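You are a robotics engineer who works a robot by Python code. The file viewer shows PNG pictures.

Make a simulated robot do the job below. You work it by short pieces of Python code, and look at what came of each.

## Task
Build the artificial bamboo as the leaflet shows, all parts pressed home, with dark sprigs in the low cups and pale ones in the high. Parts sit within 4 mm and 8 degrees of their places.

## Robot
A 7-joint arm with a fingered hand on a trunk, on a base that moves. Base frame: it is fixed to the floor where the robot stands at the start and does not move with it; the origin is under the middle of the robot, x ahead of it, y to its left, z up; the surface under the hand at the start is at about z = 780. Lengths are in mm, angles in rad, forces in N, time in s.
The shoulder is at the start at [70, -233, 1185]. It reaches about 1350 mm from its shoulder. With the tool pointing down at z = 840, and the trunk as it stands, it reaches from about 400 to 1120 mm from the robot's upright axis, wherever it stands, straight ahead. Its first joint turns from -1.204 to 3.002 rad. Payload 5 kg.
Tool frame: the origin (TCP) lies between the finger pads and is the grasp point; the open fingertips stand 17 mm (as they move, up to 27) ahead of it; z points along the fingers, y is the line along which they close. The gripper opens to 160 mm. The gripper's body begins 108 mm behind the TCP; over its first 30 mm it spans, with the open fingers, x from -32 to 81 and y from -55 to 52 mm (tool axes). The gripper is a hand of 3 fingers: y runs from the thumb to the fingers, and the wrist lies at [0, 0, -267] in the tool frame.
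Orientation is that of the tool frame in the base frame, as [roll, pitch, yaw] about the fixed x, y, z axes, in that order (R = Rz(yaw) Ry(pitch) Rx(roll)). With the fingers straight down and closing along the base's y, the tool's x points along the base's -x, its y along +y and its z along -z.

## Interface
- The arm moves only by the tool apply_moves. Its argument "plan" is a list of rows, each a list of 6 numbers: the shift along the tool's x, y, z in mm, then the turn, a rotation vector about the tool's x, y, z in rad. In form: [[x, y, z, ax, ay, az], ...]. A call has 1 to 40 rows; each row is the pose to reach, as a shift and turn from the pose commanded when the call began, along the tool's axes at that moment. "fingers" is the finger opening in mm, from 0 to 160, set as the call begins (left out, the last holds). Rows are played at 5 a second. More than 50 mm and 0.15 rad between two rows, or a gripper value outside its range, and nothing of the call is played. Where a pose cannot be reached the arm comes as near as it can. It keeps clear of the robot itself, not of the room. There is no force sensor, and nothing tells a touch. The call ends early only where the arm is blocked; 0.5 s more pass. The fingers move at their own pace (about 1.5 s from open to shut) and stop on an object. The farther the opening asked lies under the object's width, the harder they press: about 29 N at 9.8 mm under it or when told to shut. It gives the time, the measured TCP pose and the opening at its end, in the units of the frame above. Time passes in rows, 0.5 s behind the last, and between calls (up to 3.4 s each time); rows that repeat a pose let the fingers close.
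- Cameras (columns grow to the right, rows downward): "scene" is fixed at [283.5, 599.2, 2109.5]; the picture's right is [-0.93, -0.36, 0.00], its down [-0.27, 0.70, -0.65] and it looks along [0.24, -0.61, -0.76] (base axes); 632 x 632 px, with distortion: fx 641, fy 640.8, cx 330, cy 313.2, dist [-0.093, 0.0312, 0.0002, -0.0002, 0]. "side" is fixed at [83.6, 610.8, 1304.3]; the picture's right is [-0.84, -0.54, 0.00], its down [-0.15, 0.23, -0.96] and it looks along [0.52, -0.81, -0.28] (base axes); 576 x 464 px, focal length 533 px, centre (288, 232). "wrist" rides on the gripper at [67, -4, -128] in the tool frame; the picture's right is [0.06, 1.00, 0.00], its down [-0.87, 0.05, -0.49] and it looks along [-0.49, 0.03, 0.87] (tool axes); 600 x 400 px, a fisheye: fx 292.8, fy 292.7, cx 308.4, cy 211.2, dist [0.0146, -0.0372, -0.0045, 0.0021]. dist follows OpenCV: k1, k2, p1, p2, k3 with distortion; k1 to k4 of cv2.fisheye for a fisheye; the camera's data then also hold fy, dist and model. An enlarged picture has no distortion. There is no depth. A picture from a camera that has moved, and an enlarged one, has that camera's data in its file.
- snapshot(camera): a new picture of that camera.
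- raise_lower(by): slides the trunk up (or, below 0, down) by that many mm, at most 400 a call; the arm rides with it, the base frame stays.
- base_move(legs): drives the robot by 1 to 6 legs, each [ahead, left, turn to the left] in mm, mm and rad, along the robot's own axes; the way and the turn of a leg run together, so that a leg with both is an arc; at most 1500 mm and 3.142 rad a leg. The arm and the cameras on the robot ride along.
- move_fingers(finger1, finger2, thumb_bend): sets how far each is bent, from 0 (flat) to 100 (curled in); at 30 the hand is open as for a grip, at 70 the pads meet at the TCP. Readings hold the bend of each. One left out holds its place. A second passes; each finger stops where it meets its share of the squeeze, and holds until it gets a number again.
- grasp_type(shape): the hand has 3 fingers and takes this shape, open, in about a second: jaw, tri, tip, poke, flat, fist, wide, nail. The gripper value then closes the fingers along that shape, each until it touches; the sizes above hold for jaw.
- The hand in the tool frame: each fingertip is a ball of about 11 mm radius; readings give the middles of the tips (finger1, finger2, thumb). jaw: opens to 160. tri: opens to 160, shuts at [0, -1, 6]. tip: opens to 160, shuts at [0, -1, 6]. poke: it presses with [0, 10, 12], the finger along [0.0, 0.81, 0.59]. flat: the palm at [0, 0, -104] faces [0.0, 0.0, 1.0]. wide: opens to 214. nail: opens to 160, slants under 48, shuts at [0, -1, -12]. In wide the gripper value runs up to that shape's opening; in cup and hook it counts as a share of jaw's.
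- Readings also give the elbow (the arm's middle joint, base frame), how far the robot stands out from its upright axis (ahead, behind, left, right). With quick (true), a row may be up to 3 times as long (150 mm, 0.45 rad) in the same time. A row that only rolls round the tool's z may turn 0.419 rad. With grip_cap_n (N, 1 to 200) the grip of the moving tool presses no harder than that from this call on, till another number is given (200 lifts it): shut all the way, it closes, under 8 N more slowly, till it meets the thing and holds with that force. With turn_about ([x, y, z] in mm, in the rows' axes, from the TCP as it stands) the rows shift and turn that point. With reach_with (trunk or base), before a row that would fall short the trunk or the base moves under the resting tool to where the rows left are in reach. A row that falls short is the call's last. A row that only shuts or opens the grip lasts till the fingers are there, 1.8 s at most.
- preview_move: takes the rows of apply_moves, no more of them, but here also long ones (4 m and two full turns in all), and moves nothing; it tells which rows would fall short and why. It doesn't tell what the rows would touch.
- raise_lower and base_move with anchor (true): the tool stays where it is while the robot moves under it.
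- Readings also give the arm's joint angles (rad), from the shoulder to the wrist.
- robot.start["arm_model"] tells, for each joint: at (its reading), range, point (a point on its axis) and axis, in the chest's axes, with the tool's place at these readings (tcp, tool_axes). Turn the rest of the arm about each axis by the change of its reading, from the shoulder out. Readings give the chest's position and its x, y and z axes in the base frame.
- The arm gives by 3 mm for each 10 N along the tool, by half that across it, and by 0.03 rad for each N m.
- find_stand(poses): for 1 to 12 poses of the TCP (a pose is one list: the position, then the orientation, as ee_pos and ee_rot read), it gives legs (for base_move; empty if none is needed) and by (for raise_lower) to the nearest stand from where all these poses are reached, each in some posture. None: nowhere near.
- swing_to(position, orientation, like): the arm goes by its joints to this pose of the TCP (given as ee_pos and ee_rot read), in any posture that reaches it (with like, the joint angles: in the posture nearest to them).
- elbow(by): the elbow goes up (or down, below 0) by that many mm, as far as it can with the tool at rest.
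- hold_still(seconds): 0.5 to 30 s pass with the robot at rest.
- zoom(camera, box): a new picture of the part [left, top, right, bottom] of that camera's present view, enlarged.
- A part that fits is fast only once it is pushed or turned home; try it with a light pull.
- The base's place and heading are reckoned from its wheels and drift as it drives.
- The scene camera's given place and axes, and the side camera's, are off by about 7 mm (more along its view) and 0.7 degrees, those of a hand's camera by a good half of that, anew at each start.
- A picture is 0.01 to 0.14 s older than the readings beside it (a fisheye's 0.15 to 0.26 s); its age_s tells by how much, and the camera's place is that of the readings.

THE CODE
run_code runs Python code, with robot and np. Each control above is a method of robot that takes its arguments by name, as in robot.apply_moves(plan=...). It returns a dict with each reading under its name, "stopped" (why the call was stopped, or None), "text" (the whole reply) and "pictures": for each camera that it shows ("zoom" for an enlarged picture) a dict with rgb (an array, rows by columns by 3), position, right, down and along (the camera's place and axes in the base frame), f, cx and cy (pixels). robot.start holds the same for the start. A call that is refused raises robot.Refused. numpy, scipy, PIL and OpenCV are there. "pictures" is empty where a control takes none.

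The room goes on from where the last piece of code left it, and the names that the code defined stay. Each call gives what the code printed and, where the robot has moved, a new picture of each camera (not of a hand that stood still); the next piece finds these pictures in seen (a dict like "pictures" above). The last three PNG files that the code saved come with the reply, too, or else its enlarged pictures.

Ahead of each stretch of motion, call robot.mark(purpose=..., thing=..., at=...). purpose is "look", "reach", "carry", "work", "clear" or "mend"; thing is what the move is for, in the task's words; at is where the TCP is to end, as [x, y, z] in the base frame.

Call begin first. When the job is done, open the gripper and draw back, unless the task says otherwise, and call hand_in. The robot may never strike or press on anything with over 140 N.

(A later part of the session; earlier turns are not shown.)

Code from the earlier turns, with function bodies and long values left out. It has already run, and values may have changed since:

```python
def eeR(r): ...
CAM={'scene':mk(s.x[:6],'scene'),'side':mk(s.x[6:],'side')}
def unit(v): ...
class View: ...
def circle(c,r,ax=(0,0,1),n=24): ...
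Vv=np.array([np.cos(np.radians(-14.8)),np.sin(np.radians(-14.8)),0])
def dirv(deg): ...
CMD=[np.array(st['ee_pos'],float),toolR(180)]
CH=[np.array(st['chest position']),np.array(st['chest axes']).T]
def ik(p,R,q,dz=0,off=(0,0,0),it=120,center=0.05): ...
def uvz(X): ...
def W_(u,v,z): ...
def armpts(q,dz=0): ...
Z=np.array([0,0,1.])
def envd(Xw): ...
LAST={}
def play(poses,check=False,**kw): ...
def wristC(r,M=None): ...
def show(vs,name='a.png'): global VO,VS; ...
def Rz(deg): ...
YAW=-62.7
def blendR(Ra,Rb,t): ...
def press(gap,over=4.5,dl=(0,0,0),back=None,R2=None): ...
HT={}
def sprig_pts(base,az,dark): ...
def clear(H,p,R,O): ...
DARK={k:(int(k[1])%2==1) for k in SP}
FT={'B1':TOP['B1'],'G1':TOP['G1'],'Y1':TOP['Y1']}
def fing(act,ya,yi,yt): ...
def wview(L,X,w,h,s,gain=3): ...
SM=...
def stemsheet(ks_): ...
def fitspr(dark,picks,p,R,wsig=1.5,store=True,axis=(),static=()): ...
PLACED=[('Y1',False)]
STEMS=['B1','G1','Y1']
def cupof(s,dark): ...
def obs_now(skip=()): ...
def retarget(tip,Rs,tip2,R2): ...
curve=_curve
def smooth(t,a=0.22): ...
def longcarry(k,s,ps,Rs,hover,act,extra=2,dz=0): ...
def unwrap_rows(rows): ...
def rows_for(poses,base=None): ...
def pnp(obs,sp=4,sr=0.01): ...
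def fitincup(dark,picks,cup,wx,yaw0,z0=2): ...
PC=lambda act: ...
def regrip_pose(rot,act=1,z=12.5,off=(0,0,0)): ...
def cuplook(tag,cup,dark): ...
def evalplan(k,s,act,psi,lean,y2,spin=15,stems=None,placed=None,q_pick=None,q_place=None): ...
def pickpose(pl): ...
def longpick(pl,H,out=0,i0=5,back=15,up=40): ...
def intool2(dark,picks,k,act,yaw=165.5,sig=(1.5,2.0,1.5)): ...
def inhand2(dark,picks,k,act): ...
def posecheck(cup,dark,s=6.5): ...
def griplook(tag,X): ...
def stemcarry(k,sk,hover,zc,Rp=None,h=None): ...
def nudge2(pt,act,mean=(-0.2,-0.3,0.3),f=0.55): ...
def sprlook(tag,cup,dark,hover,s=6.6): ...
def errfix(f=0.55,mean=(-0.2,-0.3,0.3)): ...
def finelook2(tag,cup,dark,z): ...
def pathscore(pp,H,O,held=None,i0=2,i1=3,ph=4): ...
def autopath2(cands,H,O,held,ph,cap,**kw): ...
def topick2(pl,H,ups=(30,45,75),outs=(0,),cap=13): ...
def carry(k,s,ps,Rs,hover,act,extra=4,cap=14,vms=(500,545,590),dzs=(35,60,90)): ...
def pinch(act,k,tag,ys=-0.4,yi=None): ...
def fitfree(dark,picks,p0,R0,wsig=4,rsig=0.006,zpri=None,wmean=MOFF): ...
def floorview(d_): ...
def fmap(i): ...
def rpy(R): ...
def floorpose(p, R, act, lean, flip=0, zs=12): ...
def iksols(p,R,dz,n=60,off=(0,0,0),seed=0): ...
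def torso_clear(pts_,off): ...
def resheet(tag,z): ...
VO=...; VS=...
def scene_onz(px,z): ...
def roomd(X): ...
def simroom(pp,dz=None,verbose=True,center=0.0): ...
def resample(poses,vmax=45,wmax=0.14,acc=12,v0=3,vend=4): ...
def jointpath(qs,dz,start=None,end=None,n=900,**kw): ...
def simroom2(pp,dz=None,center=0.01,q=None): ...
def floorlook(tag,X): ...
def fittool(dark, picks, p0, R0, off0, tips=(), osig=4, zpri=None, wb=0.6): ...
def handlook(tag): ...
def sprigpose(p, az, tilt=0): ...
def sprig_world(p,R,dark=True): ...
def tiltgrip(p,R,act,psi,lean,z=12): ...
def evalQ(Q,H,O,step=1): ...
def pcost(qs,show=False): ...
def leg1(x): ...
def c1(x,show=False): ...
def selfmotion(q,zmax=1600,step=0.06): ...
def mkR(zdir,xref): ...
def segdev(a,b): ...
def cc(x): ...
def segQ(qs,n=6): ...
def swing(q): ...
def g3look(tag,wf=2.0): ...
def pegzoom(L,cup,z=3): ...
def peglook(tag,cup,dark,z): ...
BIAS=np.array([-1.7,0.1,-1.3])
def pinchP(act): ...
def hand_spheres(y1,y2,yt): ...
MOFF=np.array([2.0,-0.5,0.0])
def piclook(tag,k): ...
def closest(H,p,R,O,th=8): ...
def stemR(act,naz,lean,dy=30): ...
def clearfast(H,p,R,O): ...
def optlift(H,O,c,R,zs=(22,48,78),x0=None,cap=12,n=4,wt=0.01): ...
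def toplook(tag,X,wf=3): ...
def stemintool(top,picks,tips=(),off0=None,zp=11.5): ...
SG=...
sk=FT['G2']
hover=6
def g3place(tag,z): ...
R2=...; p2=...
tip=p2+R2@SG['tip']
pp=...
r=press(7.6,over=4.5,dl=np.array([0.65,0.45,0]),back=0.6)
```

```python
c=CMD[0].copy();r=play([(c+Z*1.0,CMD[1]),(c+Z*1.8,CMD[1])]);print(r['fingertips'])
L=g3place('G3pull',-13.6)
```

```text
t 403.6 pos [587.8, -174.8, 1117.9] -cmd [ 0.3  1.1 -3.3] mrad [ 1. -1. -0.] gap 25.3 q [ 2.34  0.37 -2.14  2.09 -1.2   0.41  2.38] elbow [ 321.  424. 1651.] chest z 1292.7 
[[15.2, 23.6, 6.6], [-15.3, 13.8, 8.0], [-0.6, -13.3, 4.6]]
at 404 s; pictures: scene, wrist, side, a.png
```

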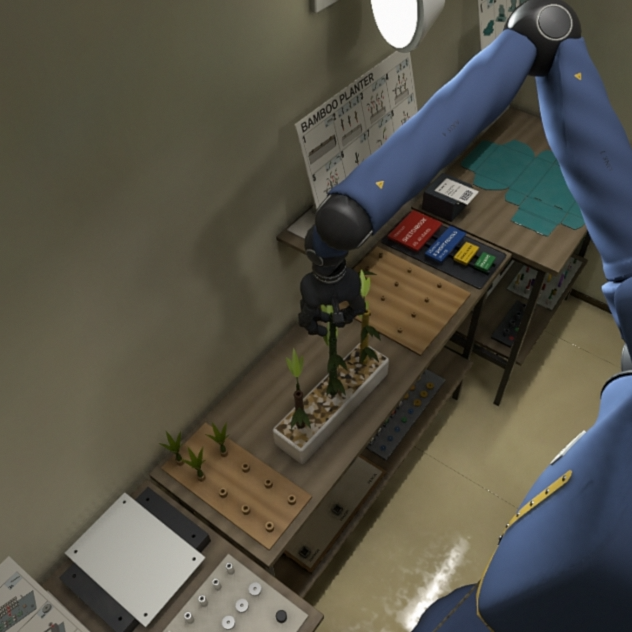

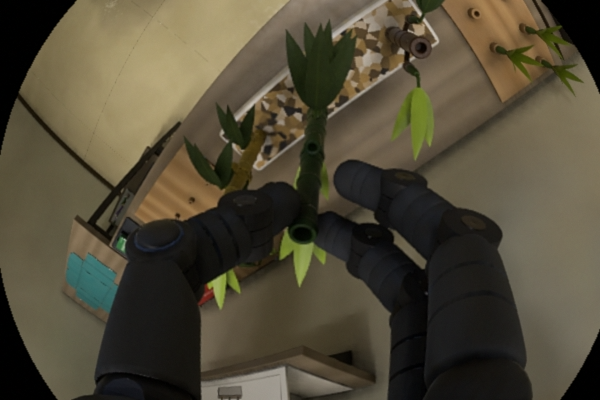

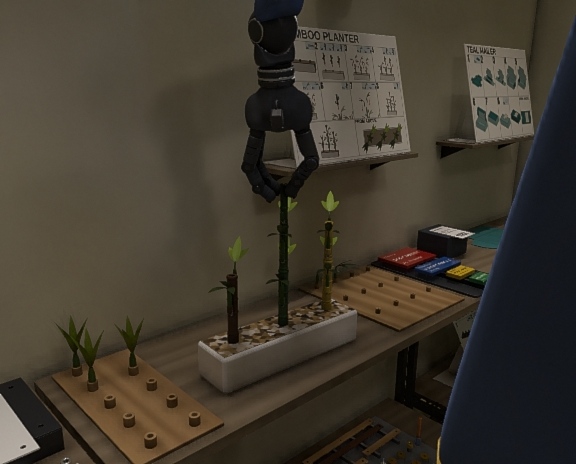

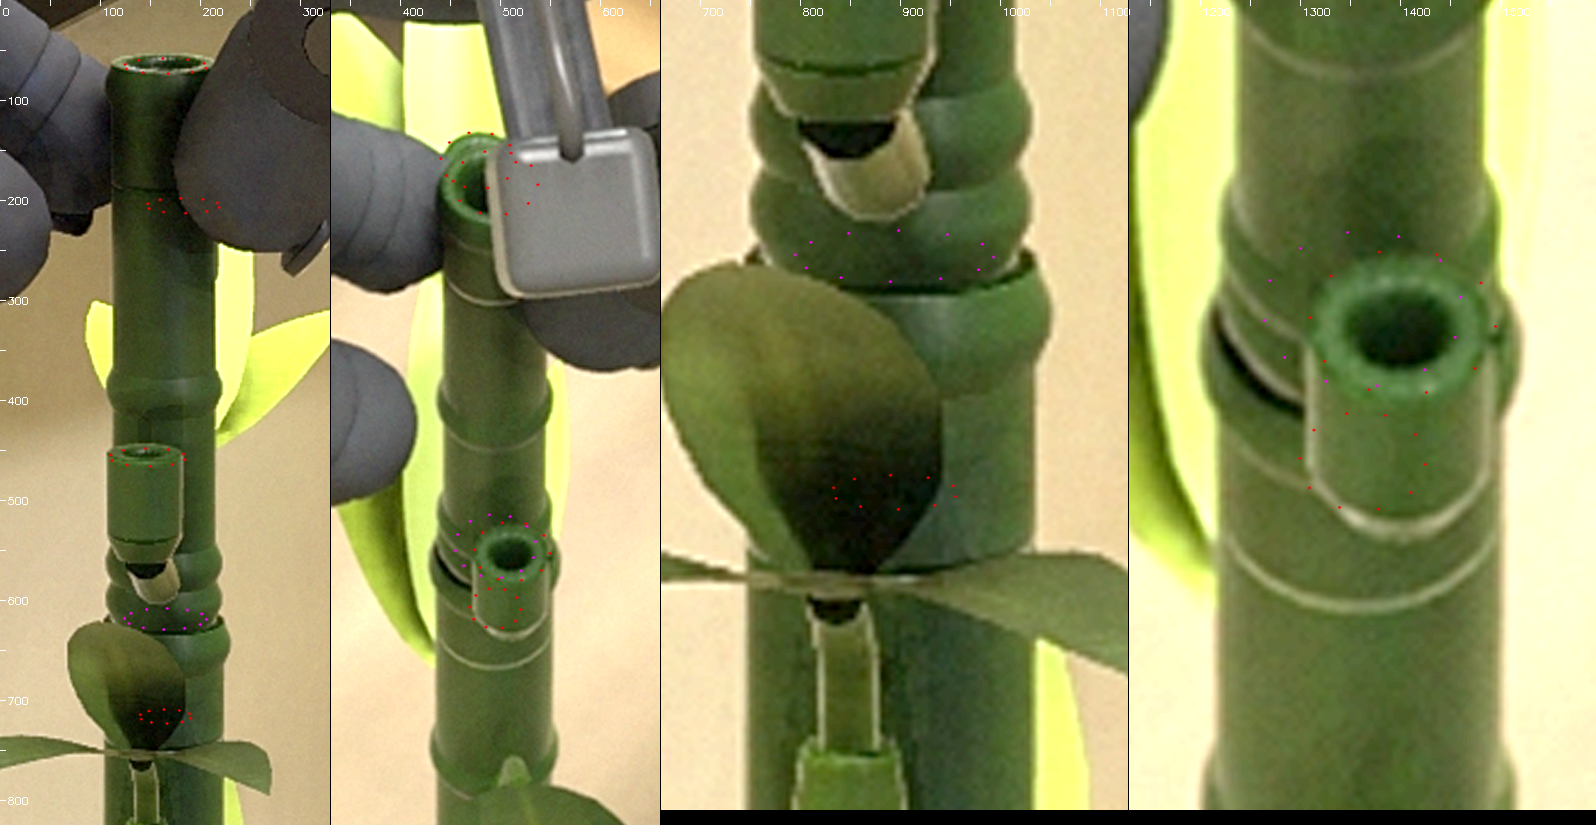

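```python
robot.mark(purpose='clear',thing='small green stem',at=[float(v) for v in CMD[0]+Z*40])
fing(1,18,46,19)
STEMS.append('G3');FT['G3']=np.array([594.6,-185.5,1128.5])
stemsheet(['G3','G2'])
dz=LAST['r']['chest position'][2]-CH[0][2]
for a in ((1,-66,35,46),(1,-70,38,46),(1,-66,42,46),(1,-74,35,46),(1,-60,35,46),(-1,-114,35,46),(-1,-114,42,34)): evalplan('21','G3',*a)
print()
for a in ((1,-66,35,46),(1,-70,32,46),(1,-60,35,46),(1,-66,28,46),(-1,-114,35,40),(-1,-114,28,40)): evalplan('20','G3',*a,placed=PLACED+[('G3',1)])
```

```text
tips [[15.7, 19.0, 7.0], [-15.3, 34.2, 7.3], [-0.2, -19.8, 4.8]] [66.0, 58.0, 66.0] 27.1 None
act 1 psi -66 lean 35 y2 46 | pick nb 12.6 own 9.0 env 20 board 13 arm 28 j7 0.64 | place 2.5 open 7.7 env 154 arm 200 err 13 marg 0.00 [ 2.43  0.13 -2.27  2.31 -1.14 -0.02 -3.  ]
act 1 psi -70 lean 38 y2 46 | pick nb 12.6 own 9.0 env 18 board 13 arm 46 j7 0.69 | place 2.5 open 7.6 env 154 arm 214 err 0 marg 0.06 [ 2.43  0.07 -2.27  2.3  -1.19 -0.   -2.94]
act 1 psi -66 lean 42 y2 46 | pick nb 12.7 own 8.6 env 23 board 13 arm 61 j7 0.60 | place 2.5 open 7.4 env 158 arm 229 err 0 marg 0.07 [ 2.43  0.03 -2.28  2.33 -1.21 -0.08 -2.93]
act 1 psi -74 lean 35 y2 46 | pick nb 13.4 own 8.8 env 15 board 13 arm 36 j7 0.78 | place 2.5 open 7.7 env 150 arm 205 err 0 marg 0.08 [ 2.42  0.09 -2.26  2.26 -1.18  0.06 -2.93]
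act 1 psi -60 lean 35 y2 46 | pick nb 12.8 own 7.3 env 24 board 13 arm 20 j7 0.54 | place 2.4 open 7.6 env 158 arm 214 err 49 marg 0.00 [ 2.47  0.13 -2.31  2.34 -1.06 -0.07 -3.  ]
act -1 psi -114 lean 35 y2 46 | pick nb -12.9 own 5.9 env 41 board -10 arm 38 j7 0.33 | place 2.8 open 8.8 env 187 arm 215 err 0 marg 0.25 [ 2.4   0.04 -2.26  2.21 -1.22  0.17  2.2 ]
act -1 psi -114 lean 42 y2 34 | pick nb -12.9 own 3.4 env 40 board -10 arm 64 j7 0.25 | place 2.8 open 6.0 env 187 arm 260 err 0 marg 0.22 [ 2.41 -0.07 -2.29  2.21 -1.25  0.16  2.26]

act 1 psi -66 lean 35 y2 46 | pick nb -11.1 own 8.5 env 20 board 13 arm 27 j7 0.73 | place 2.3 open 7.6 env 17 arm 12 err 0 marg 0.35 [ 2.15  0.54 -2.21  1.7  -1.11  1.06 -0.7 ]
act 1 psi -70 lean 32 y2 46 | pick nb -11.4 own 8.9 env 16 board 13 arm 17 j7 0.82 | place 2.3 open 7.7 env 26 arm 22 err 0 marg 0.36 [ 2.15  0.58 -2.17  1.74 -1.11  0.98 -0.59]
act 1 psi -60 lean 35 y2 46 | pick nb -11.8 own 6.7 env 24 board 13 arm 20 j7 0.62 | place 2.3 open 7.5 env 26 arm 21 err 0 marg 0.29 [ 2.18  0.47 -2.27  1.67 -1.13  1.11 -0.83]
act 1 psi -66 lean 28 y2 46 | pick nb -12.0 own 8.7 env 6 board 13 arm -6 j7 0.78 | place 2.3 open 7.9 env 47 arm 42 err 0 marg 0.34 [ 2.18  0.54 -2.19  1.75 -1.12  0.95 -0.65]
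act -1 psi -114 lean 35 y2 40 | pick nb 9.7 own 5.4 env 41 board -8 arm 29 j7 0.47 | place 2.7 open 8.1 env 11 arm 7 err 0 marg 0.40 [ 2.06  0.71 -2.05  1.77 -1.07  0.9  -1.65]
act -1 psi -114 lean 28 y2 40 | pick nb 10.6 own 7.8 env 28 board -3 arm 5 j7 0.50 | place 2.6 open 9.0 env 36 arm 32 err 0 marg 0.37 [ 2.11  0.67 -2.07  1.8  -1.09  0.83 -1.62]
at 405 s; pictures: scene, wrist, side, a.png
```

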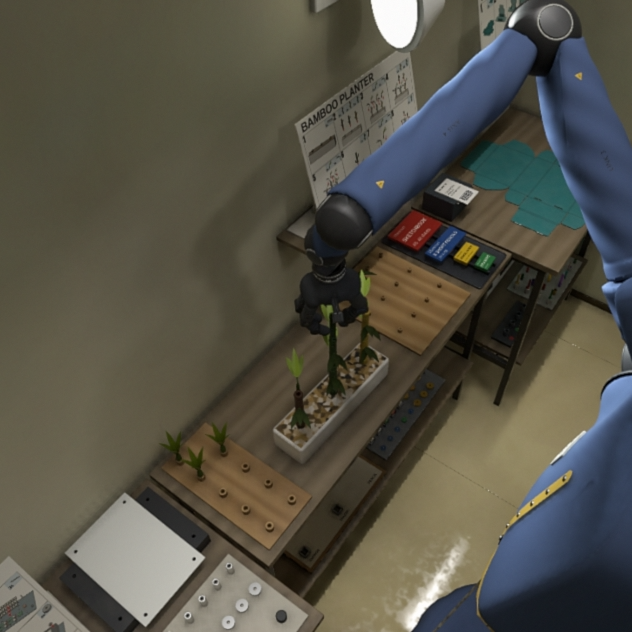

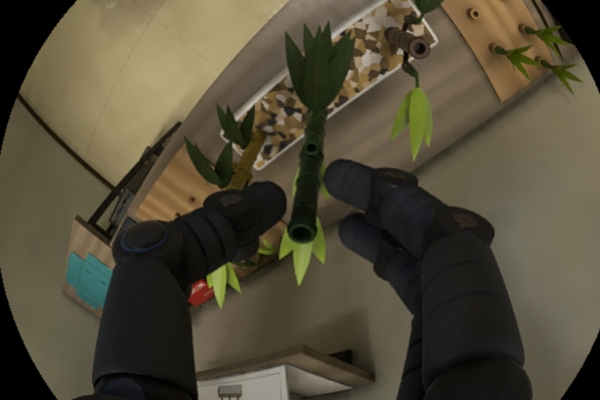

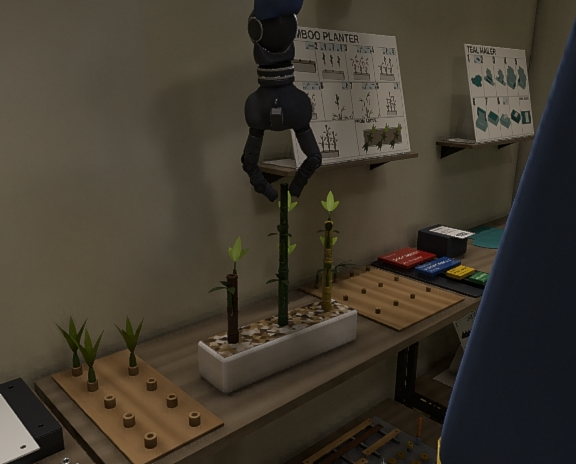

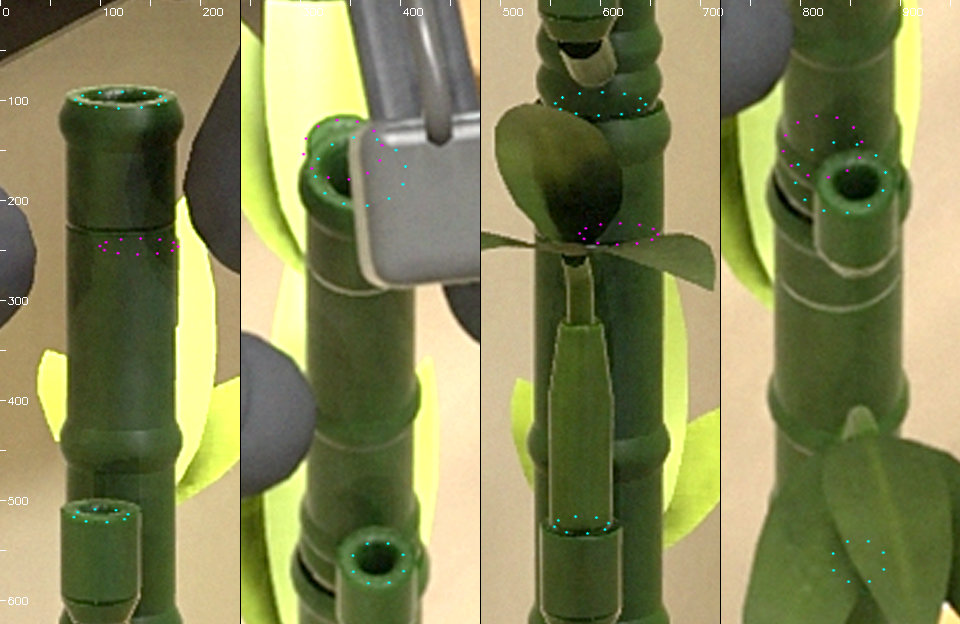

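```python
FT['G3']=np.array([594.6,-185.5,1129.0])
qp=np.array([1.5,1.2,-1.9,1.5,-0.7,-0.5,-2.4])
for a in ((-1,66,35,46),(-1,66,42,46),(-1,80,35,46),(-1,80,42,46),(-1,95,38,46),(-1,55,38,46),(1,114,35,34),(1,100,35,34)): evalplan('21','G3',*a,q_pick=qp)
print()
for a in ((-1,66,35,46),(-1,80,35,46),(-1,95,35,46)): evalplan('20','G3',*a,placed=PLACED+[('G3',1)],q_pick=qp)
```

```text
act -1 psi 66 lean 35 y2 46 | pick nb -10.4 own 9.0 env 20 board 13 arm -3 j7 -2.65 | place 2.5 open 7.7 env 157 arm 229 err 0 marg 0.24 [ 2.41 -0.   -2.3   2.1  -1.23  0.32 -1.04]
act -1 psi 66 lean 42 y2 46 | pick nb -11.7 own 8.6 env 23 board 13 arm 21 j7 -2.66 | place 2.5 open 7.4 env 160 arm 272 err 0 marg 0.21 [ 2.42 -0.1  -2.33  2.1  -1.26  0.3  -0.98]
act -1 psi 80 lean 35 y2 46 | pick nb -10.5 own 8.6 env 12 board 13 arm 25 j7 -2.99 | place 2.6 open 7.8 env 149 arm 213 err 0 marg 0.25 [ 2.41  0.05 -2.27  2.19 -1.21  0.17 -1.18]
act -1 psi 80 lean 42 y2 46 | pick nb -10.3 own 8.7 env 15 board 13 arm 55 j7 -3.00 | place 2.7 open 6.8 env 153 arm 254 err 0 marg 0.22 [ 2.43 -0.05 -2.3   2.21 -1.24  0.12 -1.09]
act -1 psi 95 lean 38 y2 46 | pick nb -4.4 own 2.3 env 7 board 13 arm 30 j7 -3.00 | place 2.8 open 3.4 env 145 arm 202 err 0 marg 0.22 [ 2.41  0.09 -2.25  2.29 -1.21 -0.03 -1.32]
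act -1 psi 55 lean 38 y2 46 | pick nb -12.0 own 5.6 env 28 board 13 arm -22 j7 -2.34 | place 2.4 open 7.4 env 165 arm 256 err 0 marg 0.21 [ 2.4  -0.08 -2.35  2.03 -1.25  0.44 -0.92]
act 1 psi 114 lean 35 y2 34 | pick nb 9.4 own 3.8 env 41 board -6 arm 50 j7 -2.46 | place 2.8 open 6.9 env 185 arm 209 err 0 marg 0.26 [ 2.4   0.06 -2.25  2.23 -1.21  0.12  0.11]
act 1 psi 100 lean 35 y2 34 | pick nb 10.5 own -3.9 env 43 board -6 arm 54 j7 -2.20 | place -1.0 open 1.7 env 181 arm 228 err 0 marg 0.24 [ 2.4  -0.   -2.28  2.13 -1.22  0.28  0.26]

act -1 psi 66 lean 35 y2 46 | pick nb -6.9 own 8.5 env 20 board 13 arm -10 j7 -2.49 | place 2.3 open 7.6 env 55 arm 54 err 0 marg 0.41 [ 2.    0.83 -1.89  1.88 -1.05  0.76  1.6 ]
act -1 psi 80 lean 35 y2 46 | pick nb 14.8 own 8.6 env 12 board 13 arm 17 j7 -2.86 | place 2.5 open 7.7 env 24 arm 23 err 0 marg 0.38 [ 2.07  0.72 -2.03  1.8  -1.08  0.91  1.31]
act -1 psi 95 lean 35 y2 46 | pick nb 19.9 own 2.6 env 5 board 13 arm 37 j7 -3.00 | place 2.6 open 5.3 env 12 arm 10 err 0 marg 0.35 [ 2.15  0.57 -2.19  1.72 -1.12  1.04  1.  ]
at 405 s; pictures: none, as the robot has not moved
```

```python
def reserve(k,s,act,psi,lean,spin=15):
    d=DARK[k];g,Rg=pickpose((k,s,0,0,act,psi,lean,46));cup_=cupof(s,d);out=[]
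    q=np.array([2.43,0.07,-2.27,2.3,-1.19,0,-2.8])
    for ex in (-10,-5,0,5,10,15,20):
        Rc=Rz(YAW+180*d-165-spin*act+ex);h=cup_+Rc@(g+MOFF-HT[k])-MOFF;q,er,m_,_=ik(h,Rc@Rg,q,dz,it=40,center=0.01);out.append((ex,round(er),round(m_,2),round(q[6],2)))
    return out
for a in ((1,-74,40,38),(1,-78,40,38),(1,-82,40,38),(1,-78,45,38),(1,-74,45,38),(1,-86,42,38)):
    evalplan('21','G3',*a);print('     ',reserve('21','G3',*a[:3]))
```

```text
act 1 psi -74 lean 40 y2 38 | pick nb 12.6 own 8.9 env 19 board 13 arm 60 j7 0.74 | place 2.4 open 2.6 env 155 arm 235 err 0 marg 0.14 [ 2.43  0.01 -2.28  2.28 -1.21  0.04 -2.86]
      [(-10, 0, np.float64(0.23), np.float64(-2.76)), (-5, 0, np.float64(0.19), np.float64(-2.81)), (0, 0, np.float64(0.14), np.float64(-2.86)), (5, 0, np.float64(0.08), np.float64(-2.92)), (10, 0, np.float64(0.01), np.float64(-2.99)), (15, 23, np.float64(0.0), np.float64(-3.0)), (20, 54, np.float64(0.0), np.float64(-3.0))]
act 1 psi -78 lean 40 y2 38 | pick nb 13.1 own 8.7 env 17 board 13 arm 64 j7 0.81 | place 0.8 open 1.0 env 154 arm 242 err 0 marg 0.18 [ 2.44 -0.01 -2.29  2.25 -1.21  0.09 -2.82]
      [(-10, 0, np.float64(0.23), np.float64(-2.72)), (-5, 0, np.float64(0.23), np.float64(-2.77)), (0, 0, np.float64(0.18), np.float64(-2.82)), (5, 0, np.float64(0.13), np.float64(-2.87)), (10, 0, np.float64(0.07), np.float64(-2.94)), (15, 0, np.float64(0.0), np.float64(-3.0)), (20, 29, np.float64(0.0), np.float64(-3.0))]
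act 1 psi -82 lean 40 y2 38 | pick nb 13.7 own 8.6 env 15 board 13 arm 66 j7 0.87 | place -0.7 open -0.5 env 153 arm 249 err 0 marg 0.22 [ 2.43 -0.03 -2.3   2.22 -1.22  0.14 -2.78]
      [(-10, 0, np.float64(0.22), np.float64(-2.69)), (-5, 0, np.float64(0.24), np.float64(-2.73)), (0, 0, np.float64(0.22), np.float64(-2.78)), (5, 0, np.float64(0.17), np.float64(-2.83)), (10, 0, np.float64(0.12), np.float64(-2.89)), (15, 0, np.float64(0.05), np.float64(-2.95)), (20, 6, np.float64(0.0), np.float64(-3.0))]
act 1 psi -78 lean 45 y2 38 | pick nb 11.4 own 8.8 env 19 board 13 arm 87 j7 0.75 | place 0.1 open -0.1 env 156 arm 274 err 0 marg 0.23 [ 2.44 -0.09 -2.31  2.26 -1.24  0.07 -2.76]
      [(-10, 0, np.float64(0.19), np.float64(-2.69)), (-5, 0, np.float64(0.22), np.float64(-2.72)), (0, 0, np.float64(0.23), np.float64(-2.76)), (5, 0, np.float64(0.19), np.float64(-2.81)), (10, 0, np.float64(0.14), np.float64(-2.86)), (15, 0, np.float64(0.08), np.float64(-2.92)), (20, 0, np.float64(0.02), np.float64(-2.98))]
act 1 psi -74 lean 45 y2 38 | pick nb 11.9 own 8.9 env 21 board 13 arm 84 j7 0.70 | place 1.7 open 1.6 env 158 arm 267 err 0 marg 0.20 [ 2.44 -0.07 -2.3   2.28 -1.23  0.02 -2.8 ]
      [(-10, 0, np.float64(0.2), np.float64(-2.72)), (-5, 0, np.float64(0.22), np.float64(-2.75)), (0, 0, np.float64(0.2), np.float64(-2.8)), (5, 0, np.float64(0.15), np.float64(-2.85)), (10, 0, np.float64(0.1), np.float64(-2.91)), (15, 0, np.float64(0.03), np.float64(-2.97)), (20, 17, np.float64(0.0), np.float64(-3.0))]
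act 1 psi -86 lean 42 y2 38 | pick nb 13.0 own 7.1 env 15 board 13 arm 78 j7 0.92 | place -2.5 open -2.3 env 153 arm 267 err 0 marg 0.23 [ 2.44 -0.07 -2.31  2.19 -1.23  0.19 -2.72]
      [(-10, 0, np.float64(0.2), np.float64(-2.65)), (-5, 0, np.float64(0.22), np.float64(-2.68)), (0, 0, np.float64(0.24), np.float64(-2.72)), (5, 0, np.float64(0.24), np.float64(-2.77)), (10, 0, np.float64(0.19), np.float64(-2.82)), (15, 0, np.float64(0.13), np.float64(-2.87)), (20, 0, np.float64(0.07), np.float64(-2.93))]
at 405 s; pictures: none, as the robot has not moved
```

```python
pl=('21','G3',0,0,1,-72,43,46);evalplan('21','G3',*pl[4:]);H=hand_spheres(18.5,46,19.8)
print(HT['21'],HT['20'],MOFF)
g,Rg=pickpose(pl);c=CMD[0].copy();R=CMD[1];cu=uvz(c);gu=uvz(g);O=obs_now(['21']);own=np.vstack(sprig_pts(HT['21'],165,True))
print(cu,gu,Rg[:,2])
def armclear(pp):
    mm,cl,em,Q,el=simroom2(pp,center=0.0);a=[(envd(S)-r_)[:15].min() for S,r_,_,_ in (armpts(q,dz) for q in Q)];return mm,min(a),em,Q
best=None
for vm in (560,600):
  for zm_ in (1090,1130):
    for back,up in ((15,42),(25,45),(9,42)):
      for v2,z2 in ((690,935),(660,960),(720,915)):
        way=[(c+Z*28-R[:,1]*2.5,R),(W_(110,vm+10,1160),blendR(R,Rg,0.25)),(W_(280,vm,zm_-20),blendR(R,Rg,0.7)),(W_(gu[0]-5,v2,z2),Rg),(g+Z*up-Vv*back,Rg),(g,Rg)]
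        pq=curve(way,rad=[14,60,70,50,18],v0=4,vend=3,wmax=0.14)
        sc=min(pathscore(pq,H,O,None,i0=2,i1=2),12)*1.5+min(min(clearfast(H,p+MOFF,R_,own) for p,R_ in pq[-8:]),8)*2-len(pq)
        if best is None or sc>best[0]: best=(sc,pq,(vm,zm_,back,up,v2,z2))
pp=best[1];print(best[0],best[2],len(pp));mm,ac,em,Q=armclear(pp);print(mm,ac,em,Q[-1].round(2))
print([round(clear(H,p+MOFF,R_,O),1) for p,R_ in pp],'\nown',[round(clear(H,p+MOFF,R_,own),1) for p,R_ in pp[-8:]],'\nenv',[round((envd(p+MOFF+H[:,:3]@R_.T)-H[:,3]).min()) for p,R_ in pp])
```

```text
act 1 psi -72 lean 43 y2 46 | pick nb 12.4 own 8.9 env 20 board 13 arm 73 j7 0.68 | place 2.6 open 7.4 env 155 arm 250 err 0 marg 0.16 [ 2.44 -0.02 -2.29  2.3  -1.22 -0.   -2.85]
[ 693.44 -588.05  803.3 ] [ 710.69 -521.8   803.3 ] [ 2.  -0.5  0. ]
[  19.98  612.93 1121.23] [394.16 820.67 820.38] [ 0.68  0.1  -0.73]
6.49486149488051 (560, 1130, 9, 42, 660, 960) 22
8.567598775321983e-05 59.86617205837085 9.486008618847914e-13 [ 1.89  1.09 -2.54  1.73 -0.14 -0.08  0.88]
[6.8, 12.6, 9.9, 19.6, 40.7, 71.4, 87.5, 75.2, 73.0, 68.2, 65.3, 70.8, 93.1, 112.2, 90.2, 57.4, 39.6, 29.1, 22.4, 14.0, 12.9, 12.1] 
own [68.0, 30.6, 12.2, 7.2, 6.9, 7.0, 6.9, 7.0] 
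env [160, 158, 152, 143, 135, 129, 127, 131, 131, 121, 107, 95, 92, 89, 84, 81, 72, 46, 28, 22, 19, 18]
at 405 s; pictures: none, as the robot has not moved
```

```python
for k_ in ('20','21'): HT[k_]=HT[k_]-np.array([0.5,-2,0])
MB=np.array([3.2,0.5,0.2]);MP=MOFF.copy();MOFF=MB.copy()
g,Rg=pickpose(pl);gu=uvz(g);own=np.vstack(sprig_pts(HT['21'],165,True));O=obs_now(['21'])
vm,zm_,back,up,v2,z2=best[2]
way=[(c+Z*28-R[:,1]*2.5,R),(W_(110,vm+10,1160),blendR(R,Rg,0.25)),(W_(280,vm,zm_-20),blendR(R,Rg,0.7)),(W_(gu[0]-5,v2,z2),Rg),(g+Z*up-Vv*back,Rg),(g,Rg)]
pp=curve(way,rad=[14,60,70,50,18],v0=4,vend=3,wmax=0.14)
robot.mark(purpose='reach',thing='dark sprig',at=[float(v) for v in g])
r=play(pp,check=True);print(r['fingertips'])
L=piclook('pick21','21')
```

```text
t 410.2 pos [691.4, -589.1, 818.7] -cmd [ 0.3  0.6 -1.5] mrad [-2.  1. -2.] gap 27.0 q [ 1.7   1.19 -2.2   1.75 -0.31 -0.12  0.78] elbow [ 657.  263. 1297.] chest z 1288.7 
[[15.7, 19.0, 7.0], [-15.3, 47.9, 6.1], [-0.2, -19.8, 4.8]]
at 410 s; pictures: scene, wrist, side, a.png
```

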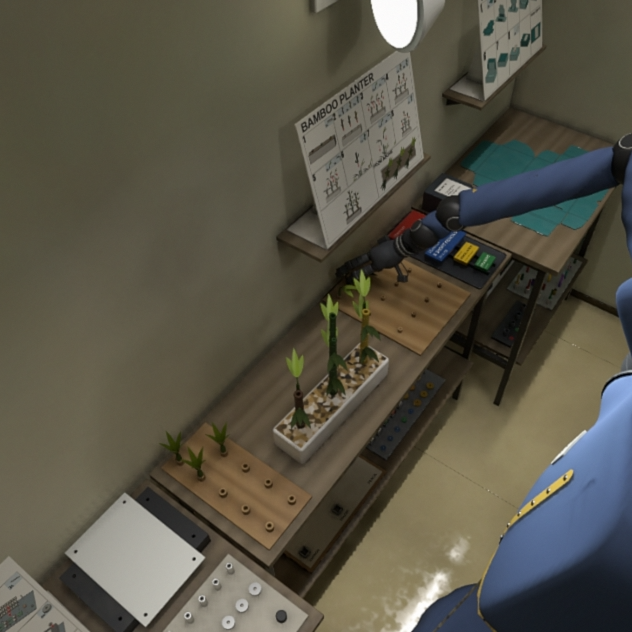

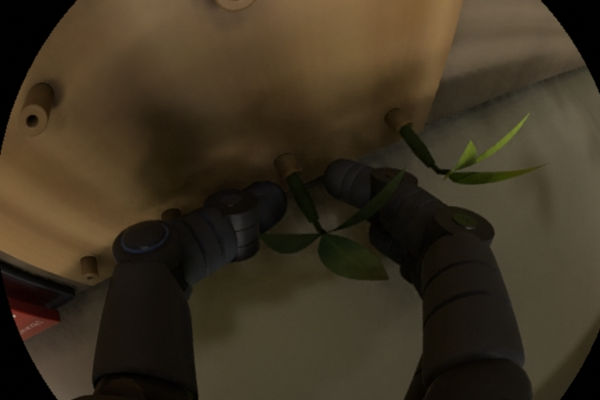

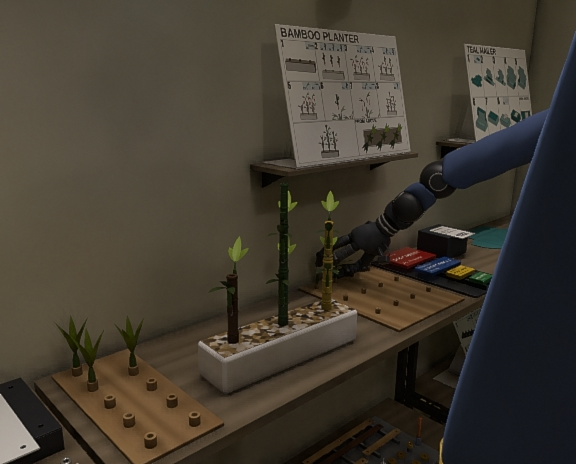

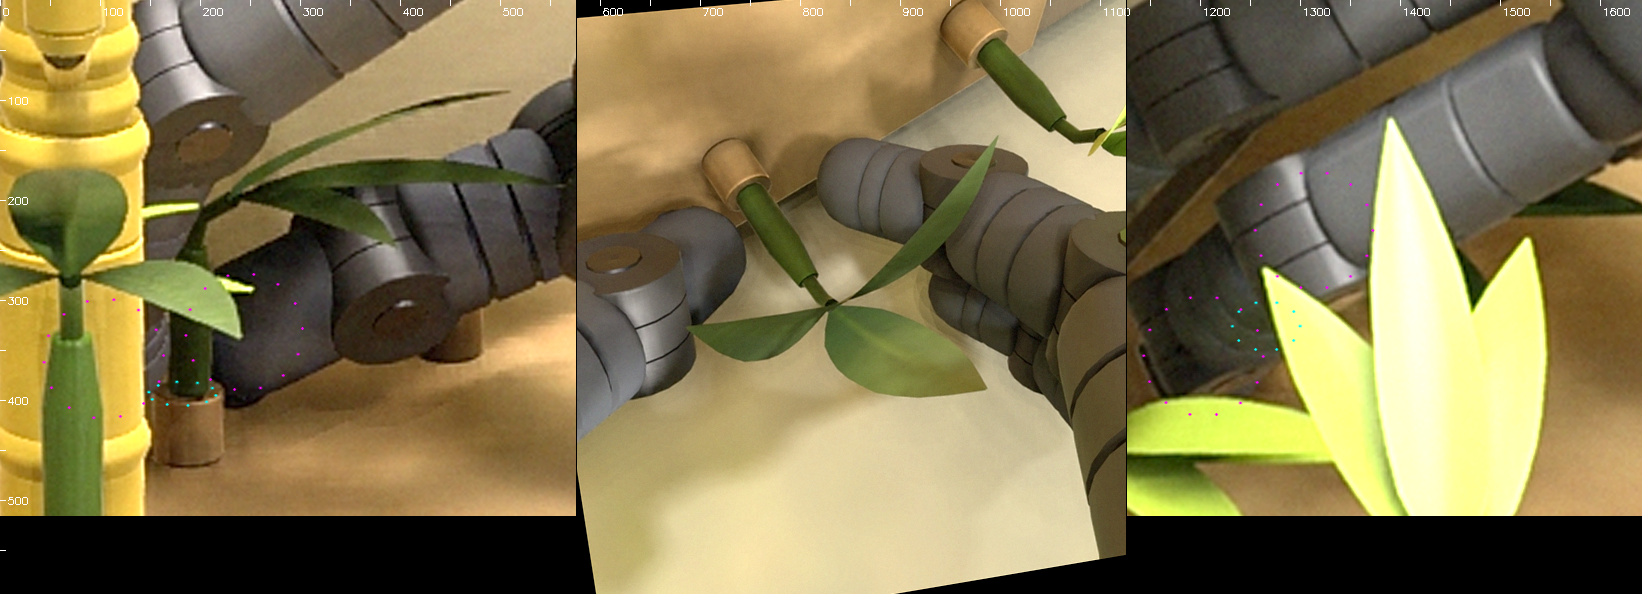

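```python
pt,p_,R_,ho=intool2(True,{'L':[(395,246),(998,135)],'R':[(564,185),(687,326)],'M':[(510,92),(987,389)],'top':[(195,248),(811,279)],'sh':[(190,392),(749,187)]},'21',1,sig=(3,3,1.5))
print(pinchP(1))
r=LAST['r'];t0=np.array(r['ee_pos']);Rt=eeR(r);T=np.array(r['fingertips'])+BIAS
v=wview(L,t0+Rt@[5,0,3],70,56,12,3.6)
for t,rr in zip(t0+T@Rt.T,(10,10,10.8)): v.dots(circle(t,rr,t-v.C[0],28),(255,0,255),1.1);v.dots(t[None],(0,255,255),1.5)
v.dots((t0+Rt@pinchP(1))[None],(255,255,0),2);v.dots((t0+Rt@pt)[None],(255,0,0),2)
show([v])
```

```text
res [ 0.3  0.6 -0.1 -0.2 -0.8  0.4  0.5 -0.5  1.  -1.1  0.1  0.6 -0.7 -0.2 -0.8 -0.7 -0.1  0.2 -0.2  1.2] sprig-HT [-0.8 -1.4 -0.2] yaw 163.5 tilt (x,y) deg [-1.9  0.7] hand offset [3.7 0.4 0.7] 
   in tool [ 5.2 -2.   1.1] world offset from pinch centre [-1.3 -1.9  0.7]
[ 5.8 -0.3  2.7]
at 410 s; pictures: a.png
```

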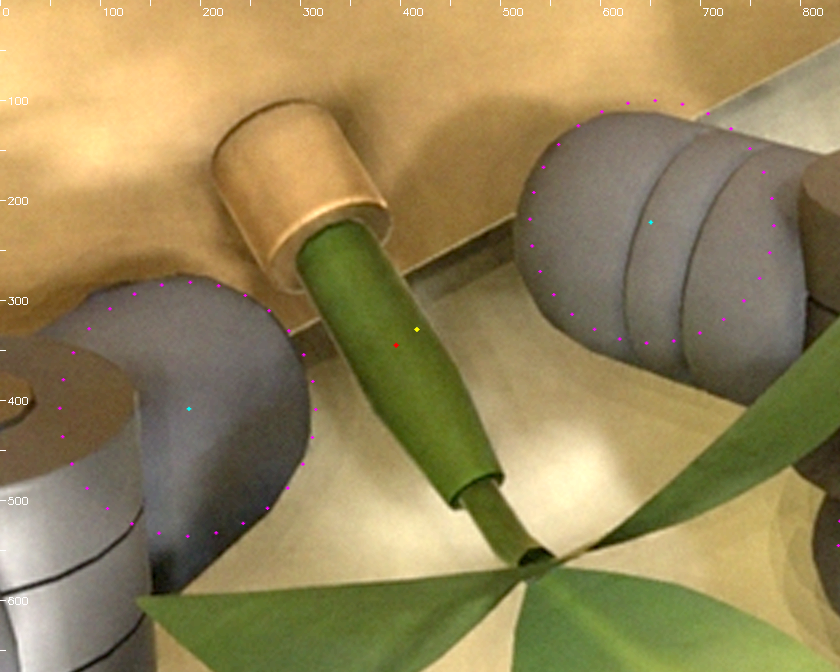

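```python
nudge2(pt,1,f=0)
L=pinch(1,'21','pin21')
```

```text
nudge [-1.3 -1.9  0.4]
t 410.6 pos [690.2, -590.8, 818.4] -cmd [ 0.5  0.9 -2.2] mrad [-3. -1. -2.] gap 27.0 q [ 1.67  1.2  -2.17  1.75 -0.32 -0.12  0.77] elbow [ 657.  256. 1293.] chest z 1289.9 
{'finger1': 74.0, 'thumb_bend': 71.45} [[15.0, 9.2, 2.5], [-15.3, 47.9, 6.1], [0.1, -8.6, 4.6]] [71.0, 52.0, 71.0] sum 17.8
at 413 s; pictures: scene, wrist, side, a.png
```

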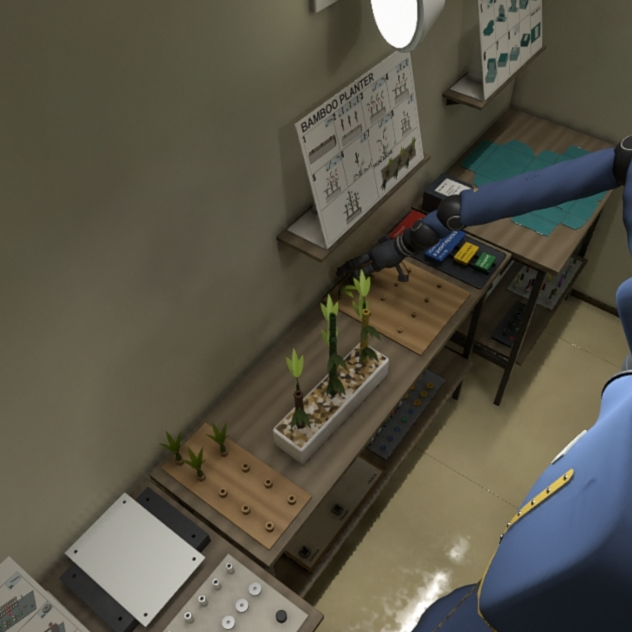

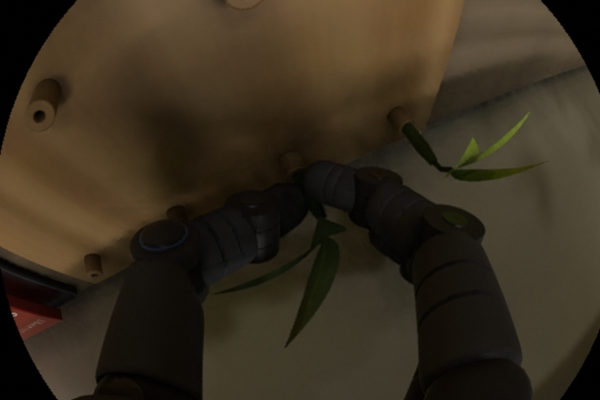

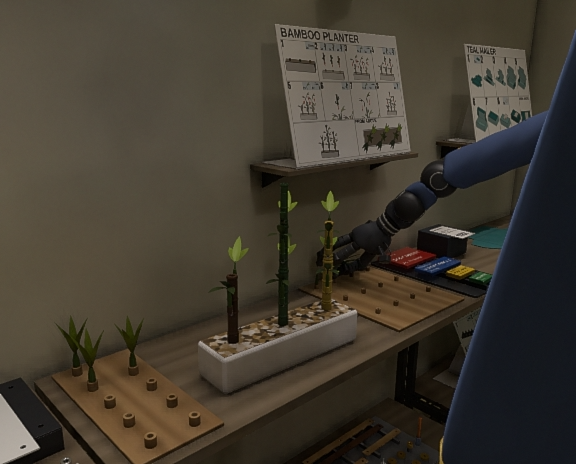

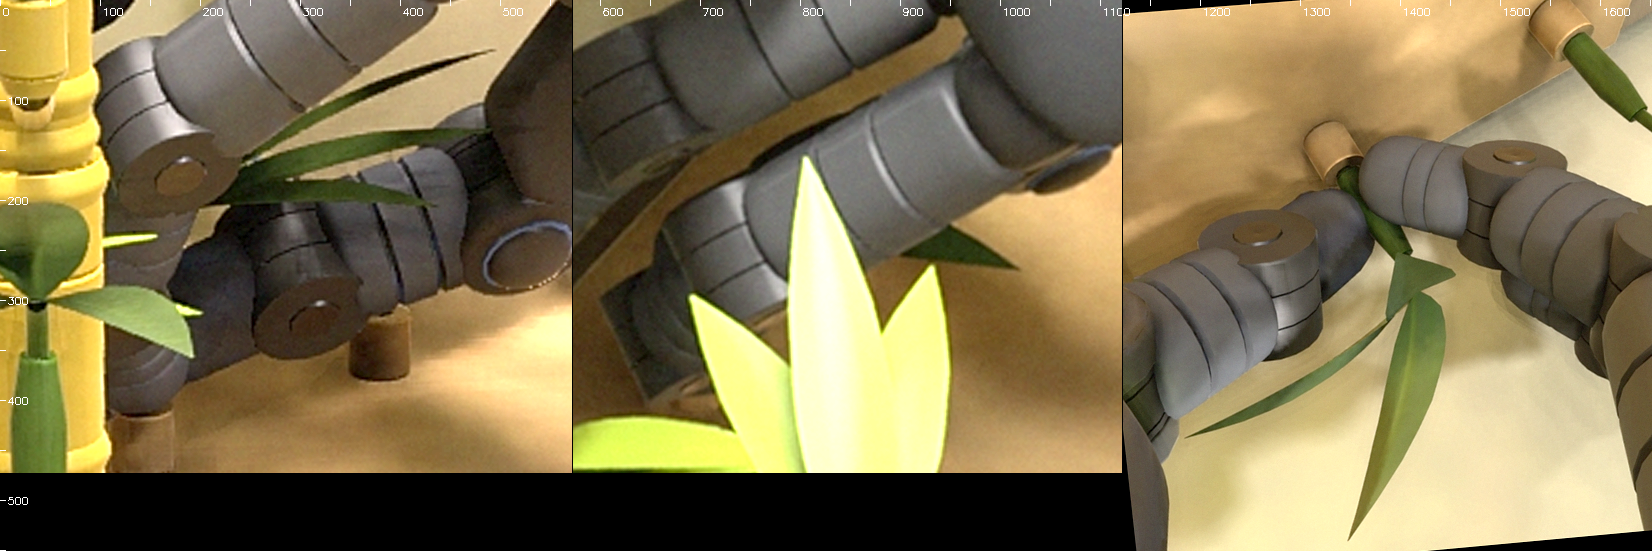

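```python
pt,p_,R_,ho=intool2(True,{'L':[(437,205),(1019,269),(1455,274)],'R':[(493,130),(1185,437)],'M':[(496,50),(1349,541)],'top':[(1404,254)],'sh':[(1348,173)]},'21',1,yaw=188,sig=(2,2,1.5))
r=LAST['r'];t0=np.array(r['ee_pos']);Rt=eeR(r);T=np.array(r['fingertips'])+BIAS
mid=(T[0]+T[2])/2;ax=Rt.T@R_[:,2];n=unit(T[0]-T[2]);w=unit(np.cross(n,ax));print('mid',mid,'off-centre',(pt-mid)@w,'dir world',Rt@w,'along',(pt-mid)@n,'axial',(pt-mid)@ax)
v=wview(L,t0+Rt@[5,0,3],70,56,12,4.5)
for t,rr in zip(t0+T@Rt.T,(10,10,10.8)): v.dots(circle(t,rr,t-v.C[0],28),(255,0,255),1.1);v.dots(t[None],(0,255,255),1.5)
v.dots((t0+Rt@pinchP(1))[None],(255,255,0),2);v.dots((t0+Rt@pt)[None],(255,0,0),2)
show([v])
```

```text
res [ -0.3   0.   -1.4  -0.3 -23.8  -3.6   1.6   3.3   2.2  -0.4   0.3  -1.3   0.5   3.9  -0.9   1.    0.8  -0.6] sprig-HT [-1.1  2.5  1.9] yaw -170.6 tilt (x,y) deg [ 1.6 -0. ] hand offset [1.6 3.1 1.8] 
   in tool [4.3 1.2 3.9] world offset from pinch centre [2.4 0.5 0.6]
mid [5.85 0.4  2.25] off-centre 2.365532737901167 dir world [ 0.98  0.19 -0.03] along -0.5546841583839827 axial 0.03940115050084699
at 413 s; pictures: a.png
```

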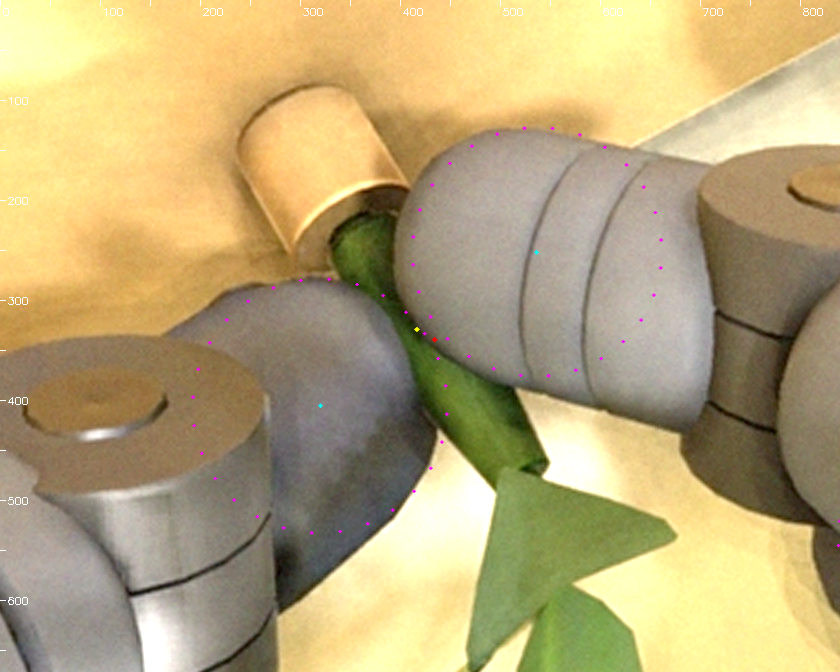

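```python
X=HT['21']+Z*38+dirv(165+16)*30
show([View(L['side'],CAM['side'],X,104,86,5.5,gain=3.3),View(L['scene'],CAM['scene'],X,100,86,5.5,gain=3.3),wview(L,X,100,104,5.3,2.6)])
pt,p_,R_,ho=intool2(True,{'L':[(437,205),(1019,269),(1387,319)],'R':[(493,130),(1185,437)],'M':[(496,50),(1349,541)],'top':[(1402,255)],'sh':[(1348,173)]},'21',1,yaw=188,sig=(2,2,1.5))
def offcentre(pt,R_,act):
    r=LAST['r'];Rt=eeR(r);T=np.array(r['fingertips'])+BIAS;i=0 if act>0 else 1
    mid=(T[i]+T[2])/2;ax=Rt.T@R_[:,2];n=unit(T[i]-T[2]);w=unit(np.cross(n,ax));print('mid',mid,'off-centre',round((pt-mid)@w,1),'dir world',Rt@w,'along',round((pt-mid)@n,1),'axial',round((pt-mid)@ax,1),'axis in tool',ax)
offcentre(pt,R_,1)
```

```text
res [  1.1   0.7  -0.3  -0.9   1.8 -19.9  -0.4   2.3   2.4   0.8  -0.3  -1.4  -5.2   1.   -1.    0.3  -0.5   0.2] sprig-HT [-1.   3.   1.4] yaw -168.9 tilt (x,y) deg [1.7 0.7] hand offset [-0.6  4.7  2.6] 
   in tool [2.9 0.7 6.3] world offset from pinch centre [ 4.7 -0.5 -0.7]
mid [5.85 0.4  2.25] off-centre 4.5 dir world [ 0.98  0.19 -0.03] along -2.1 axial -1.2 axis in tool [-0.52  0.47 -0.71]
at 413 s; pictures: a.png
```

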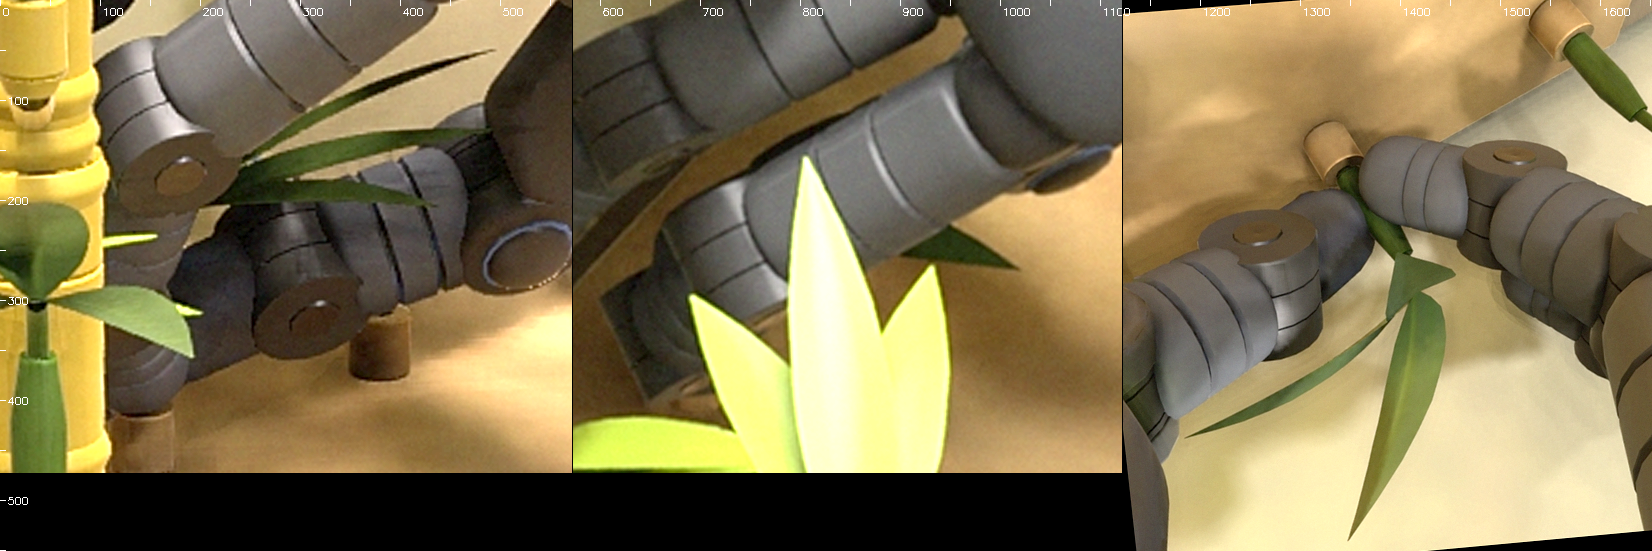

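```python
pt,p_,R_,ho=intool2(True,{'L':[(437,205),(1019,269)],'R':[(493,130),(1185,437)],'M':[(496,50),(1349,541)],'top':[(1402,255)],'sh':[(1348,173)]},'21',1,yaw=188,sig=(2,2,1.5))
offcentre(pt,R_,1)
v=VS[2];C=wristC(LAST['r']);print([ (n_,(v.proj(np.array([p_-ho+R_@SM[True][n_]]))[0]+[VO[2],0]).round()) for n_ in ('L','R','M','top','sh')])
```

```text
res [ 0.3  1.6 -1.2 -0.4  0.5  0.4  0.4 -0.2  0.3 -0.9 -0.3  0.4  0.4 -0.1 -0.4 -0.1] sprig-HT [0.3 0.8 2.6] yaw -169.7 tilt (x,y) deg [0.5 2.1] hand offset [3.7 1.9 2.3] 
   in tool [4.7 0.9 3.1] world offset from pinch centre [1.4 0.4 0.8]
mid [5.85 0.4  2.25] off-centre 1.4 dir world [ 0.98  0.19 -0.01] along -0.4 axial 0.2 axis in tool [-0.5   0.48 -0.72]
[('L', array([1395.,  256.])), ('R', array([1185.,  437.])), ('M', array([1348.,  542.])), ('top', array([1403.,  255.])), ('sh', array([1347.,  173.]))]
at 413 s; pictures: none, as the robot has not moved
```

```python
robot.mark(purpose='mend',thing='dark sprig',at=[float(v) for v in CMD[0]+np.array([2.5,0.5,0])])
fing(1,16,None,16)
L=piclook('pick21b','21')
```

```text
tips [[14.7, 17.0, 6.0], [-15.3, 47.9, 6.1], [-0.1, -18.8, 4.6]] [67.0, 52.0, 67.0] 23.0 None
at 414 s; pictures: scene, wrist, side, a.png
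```

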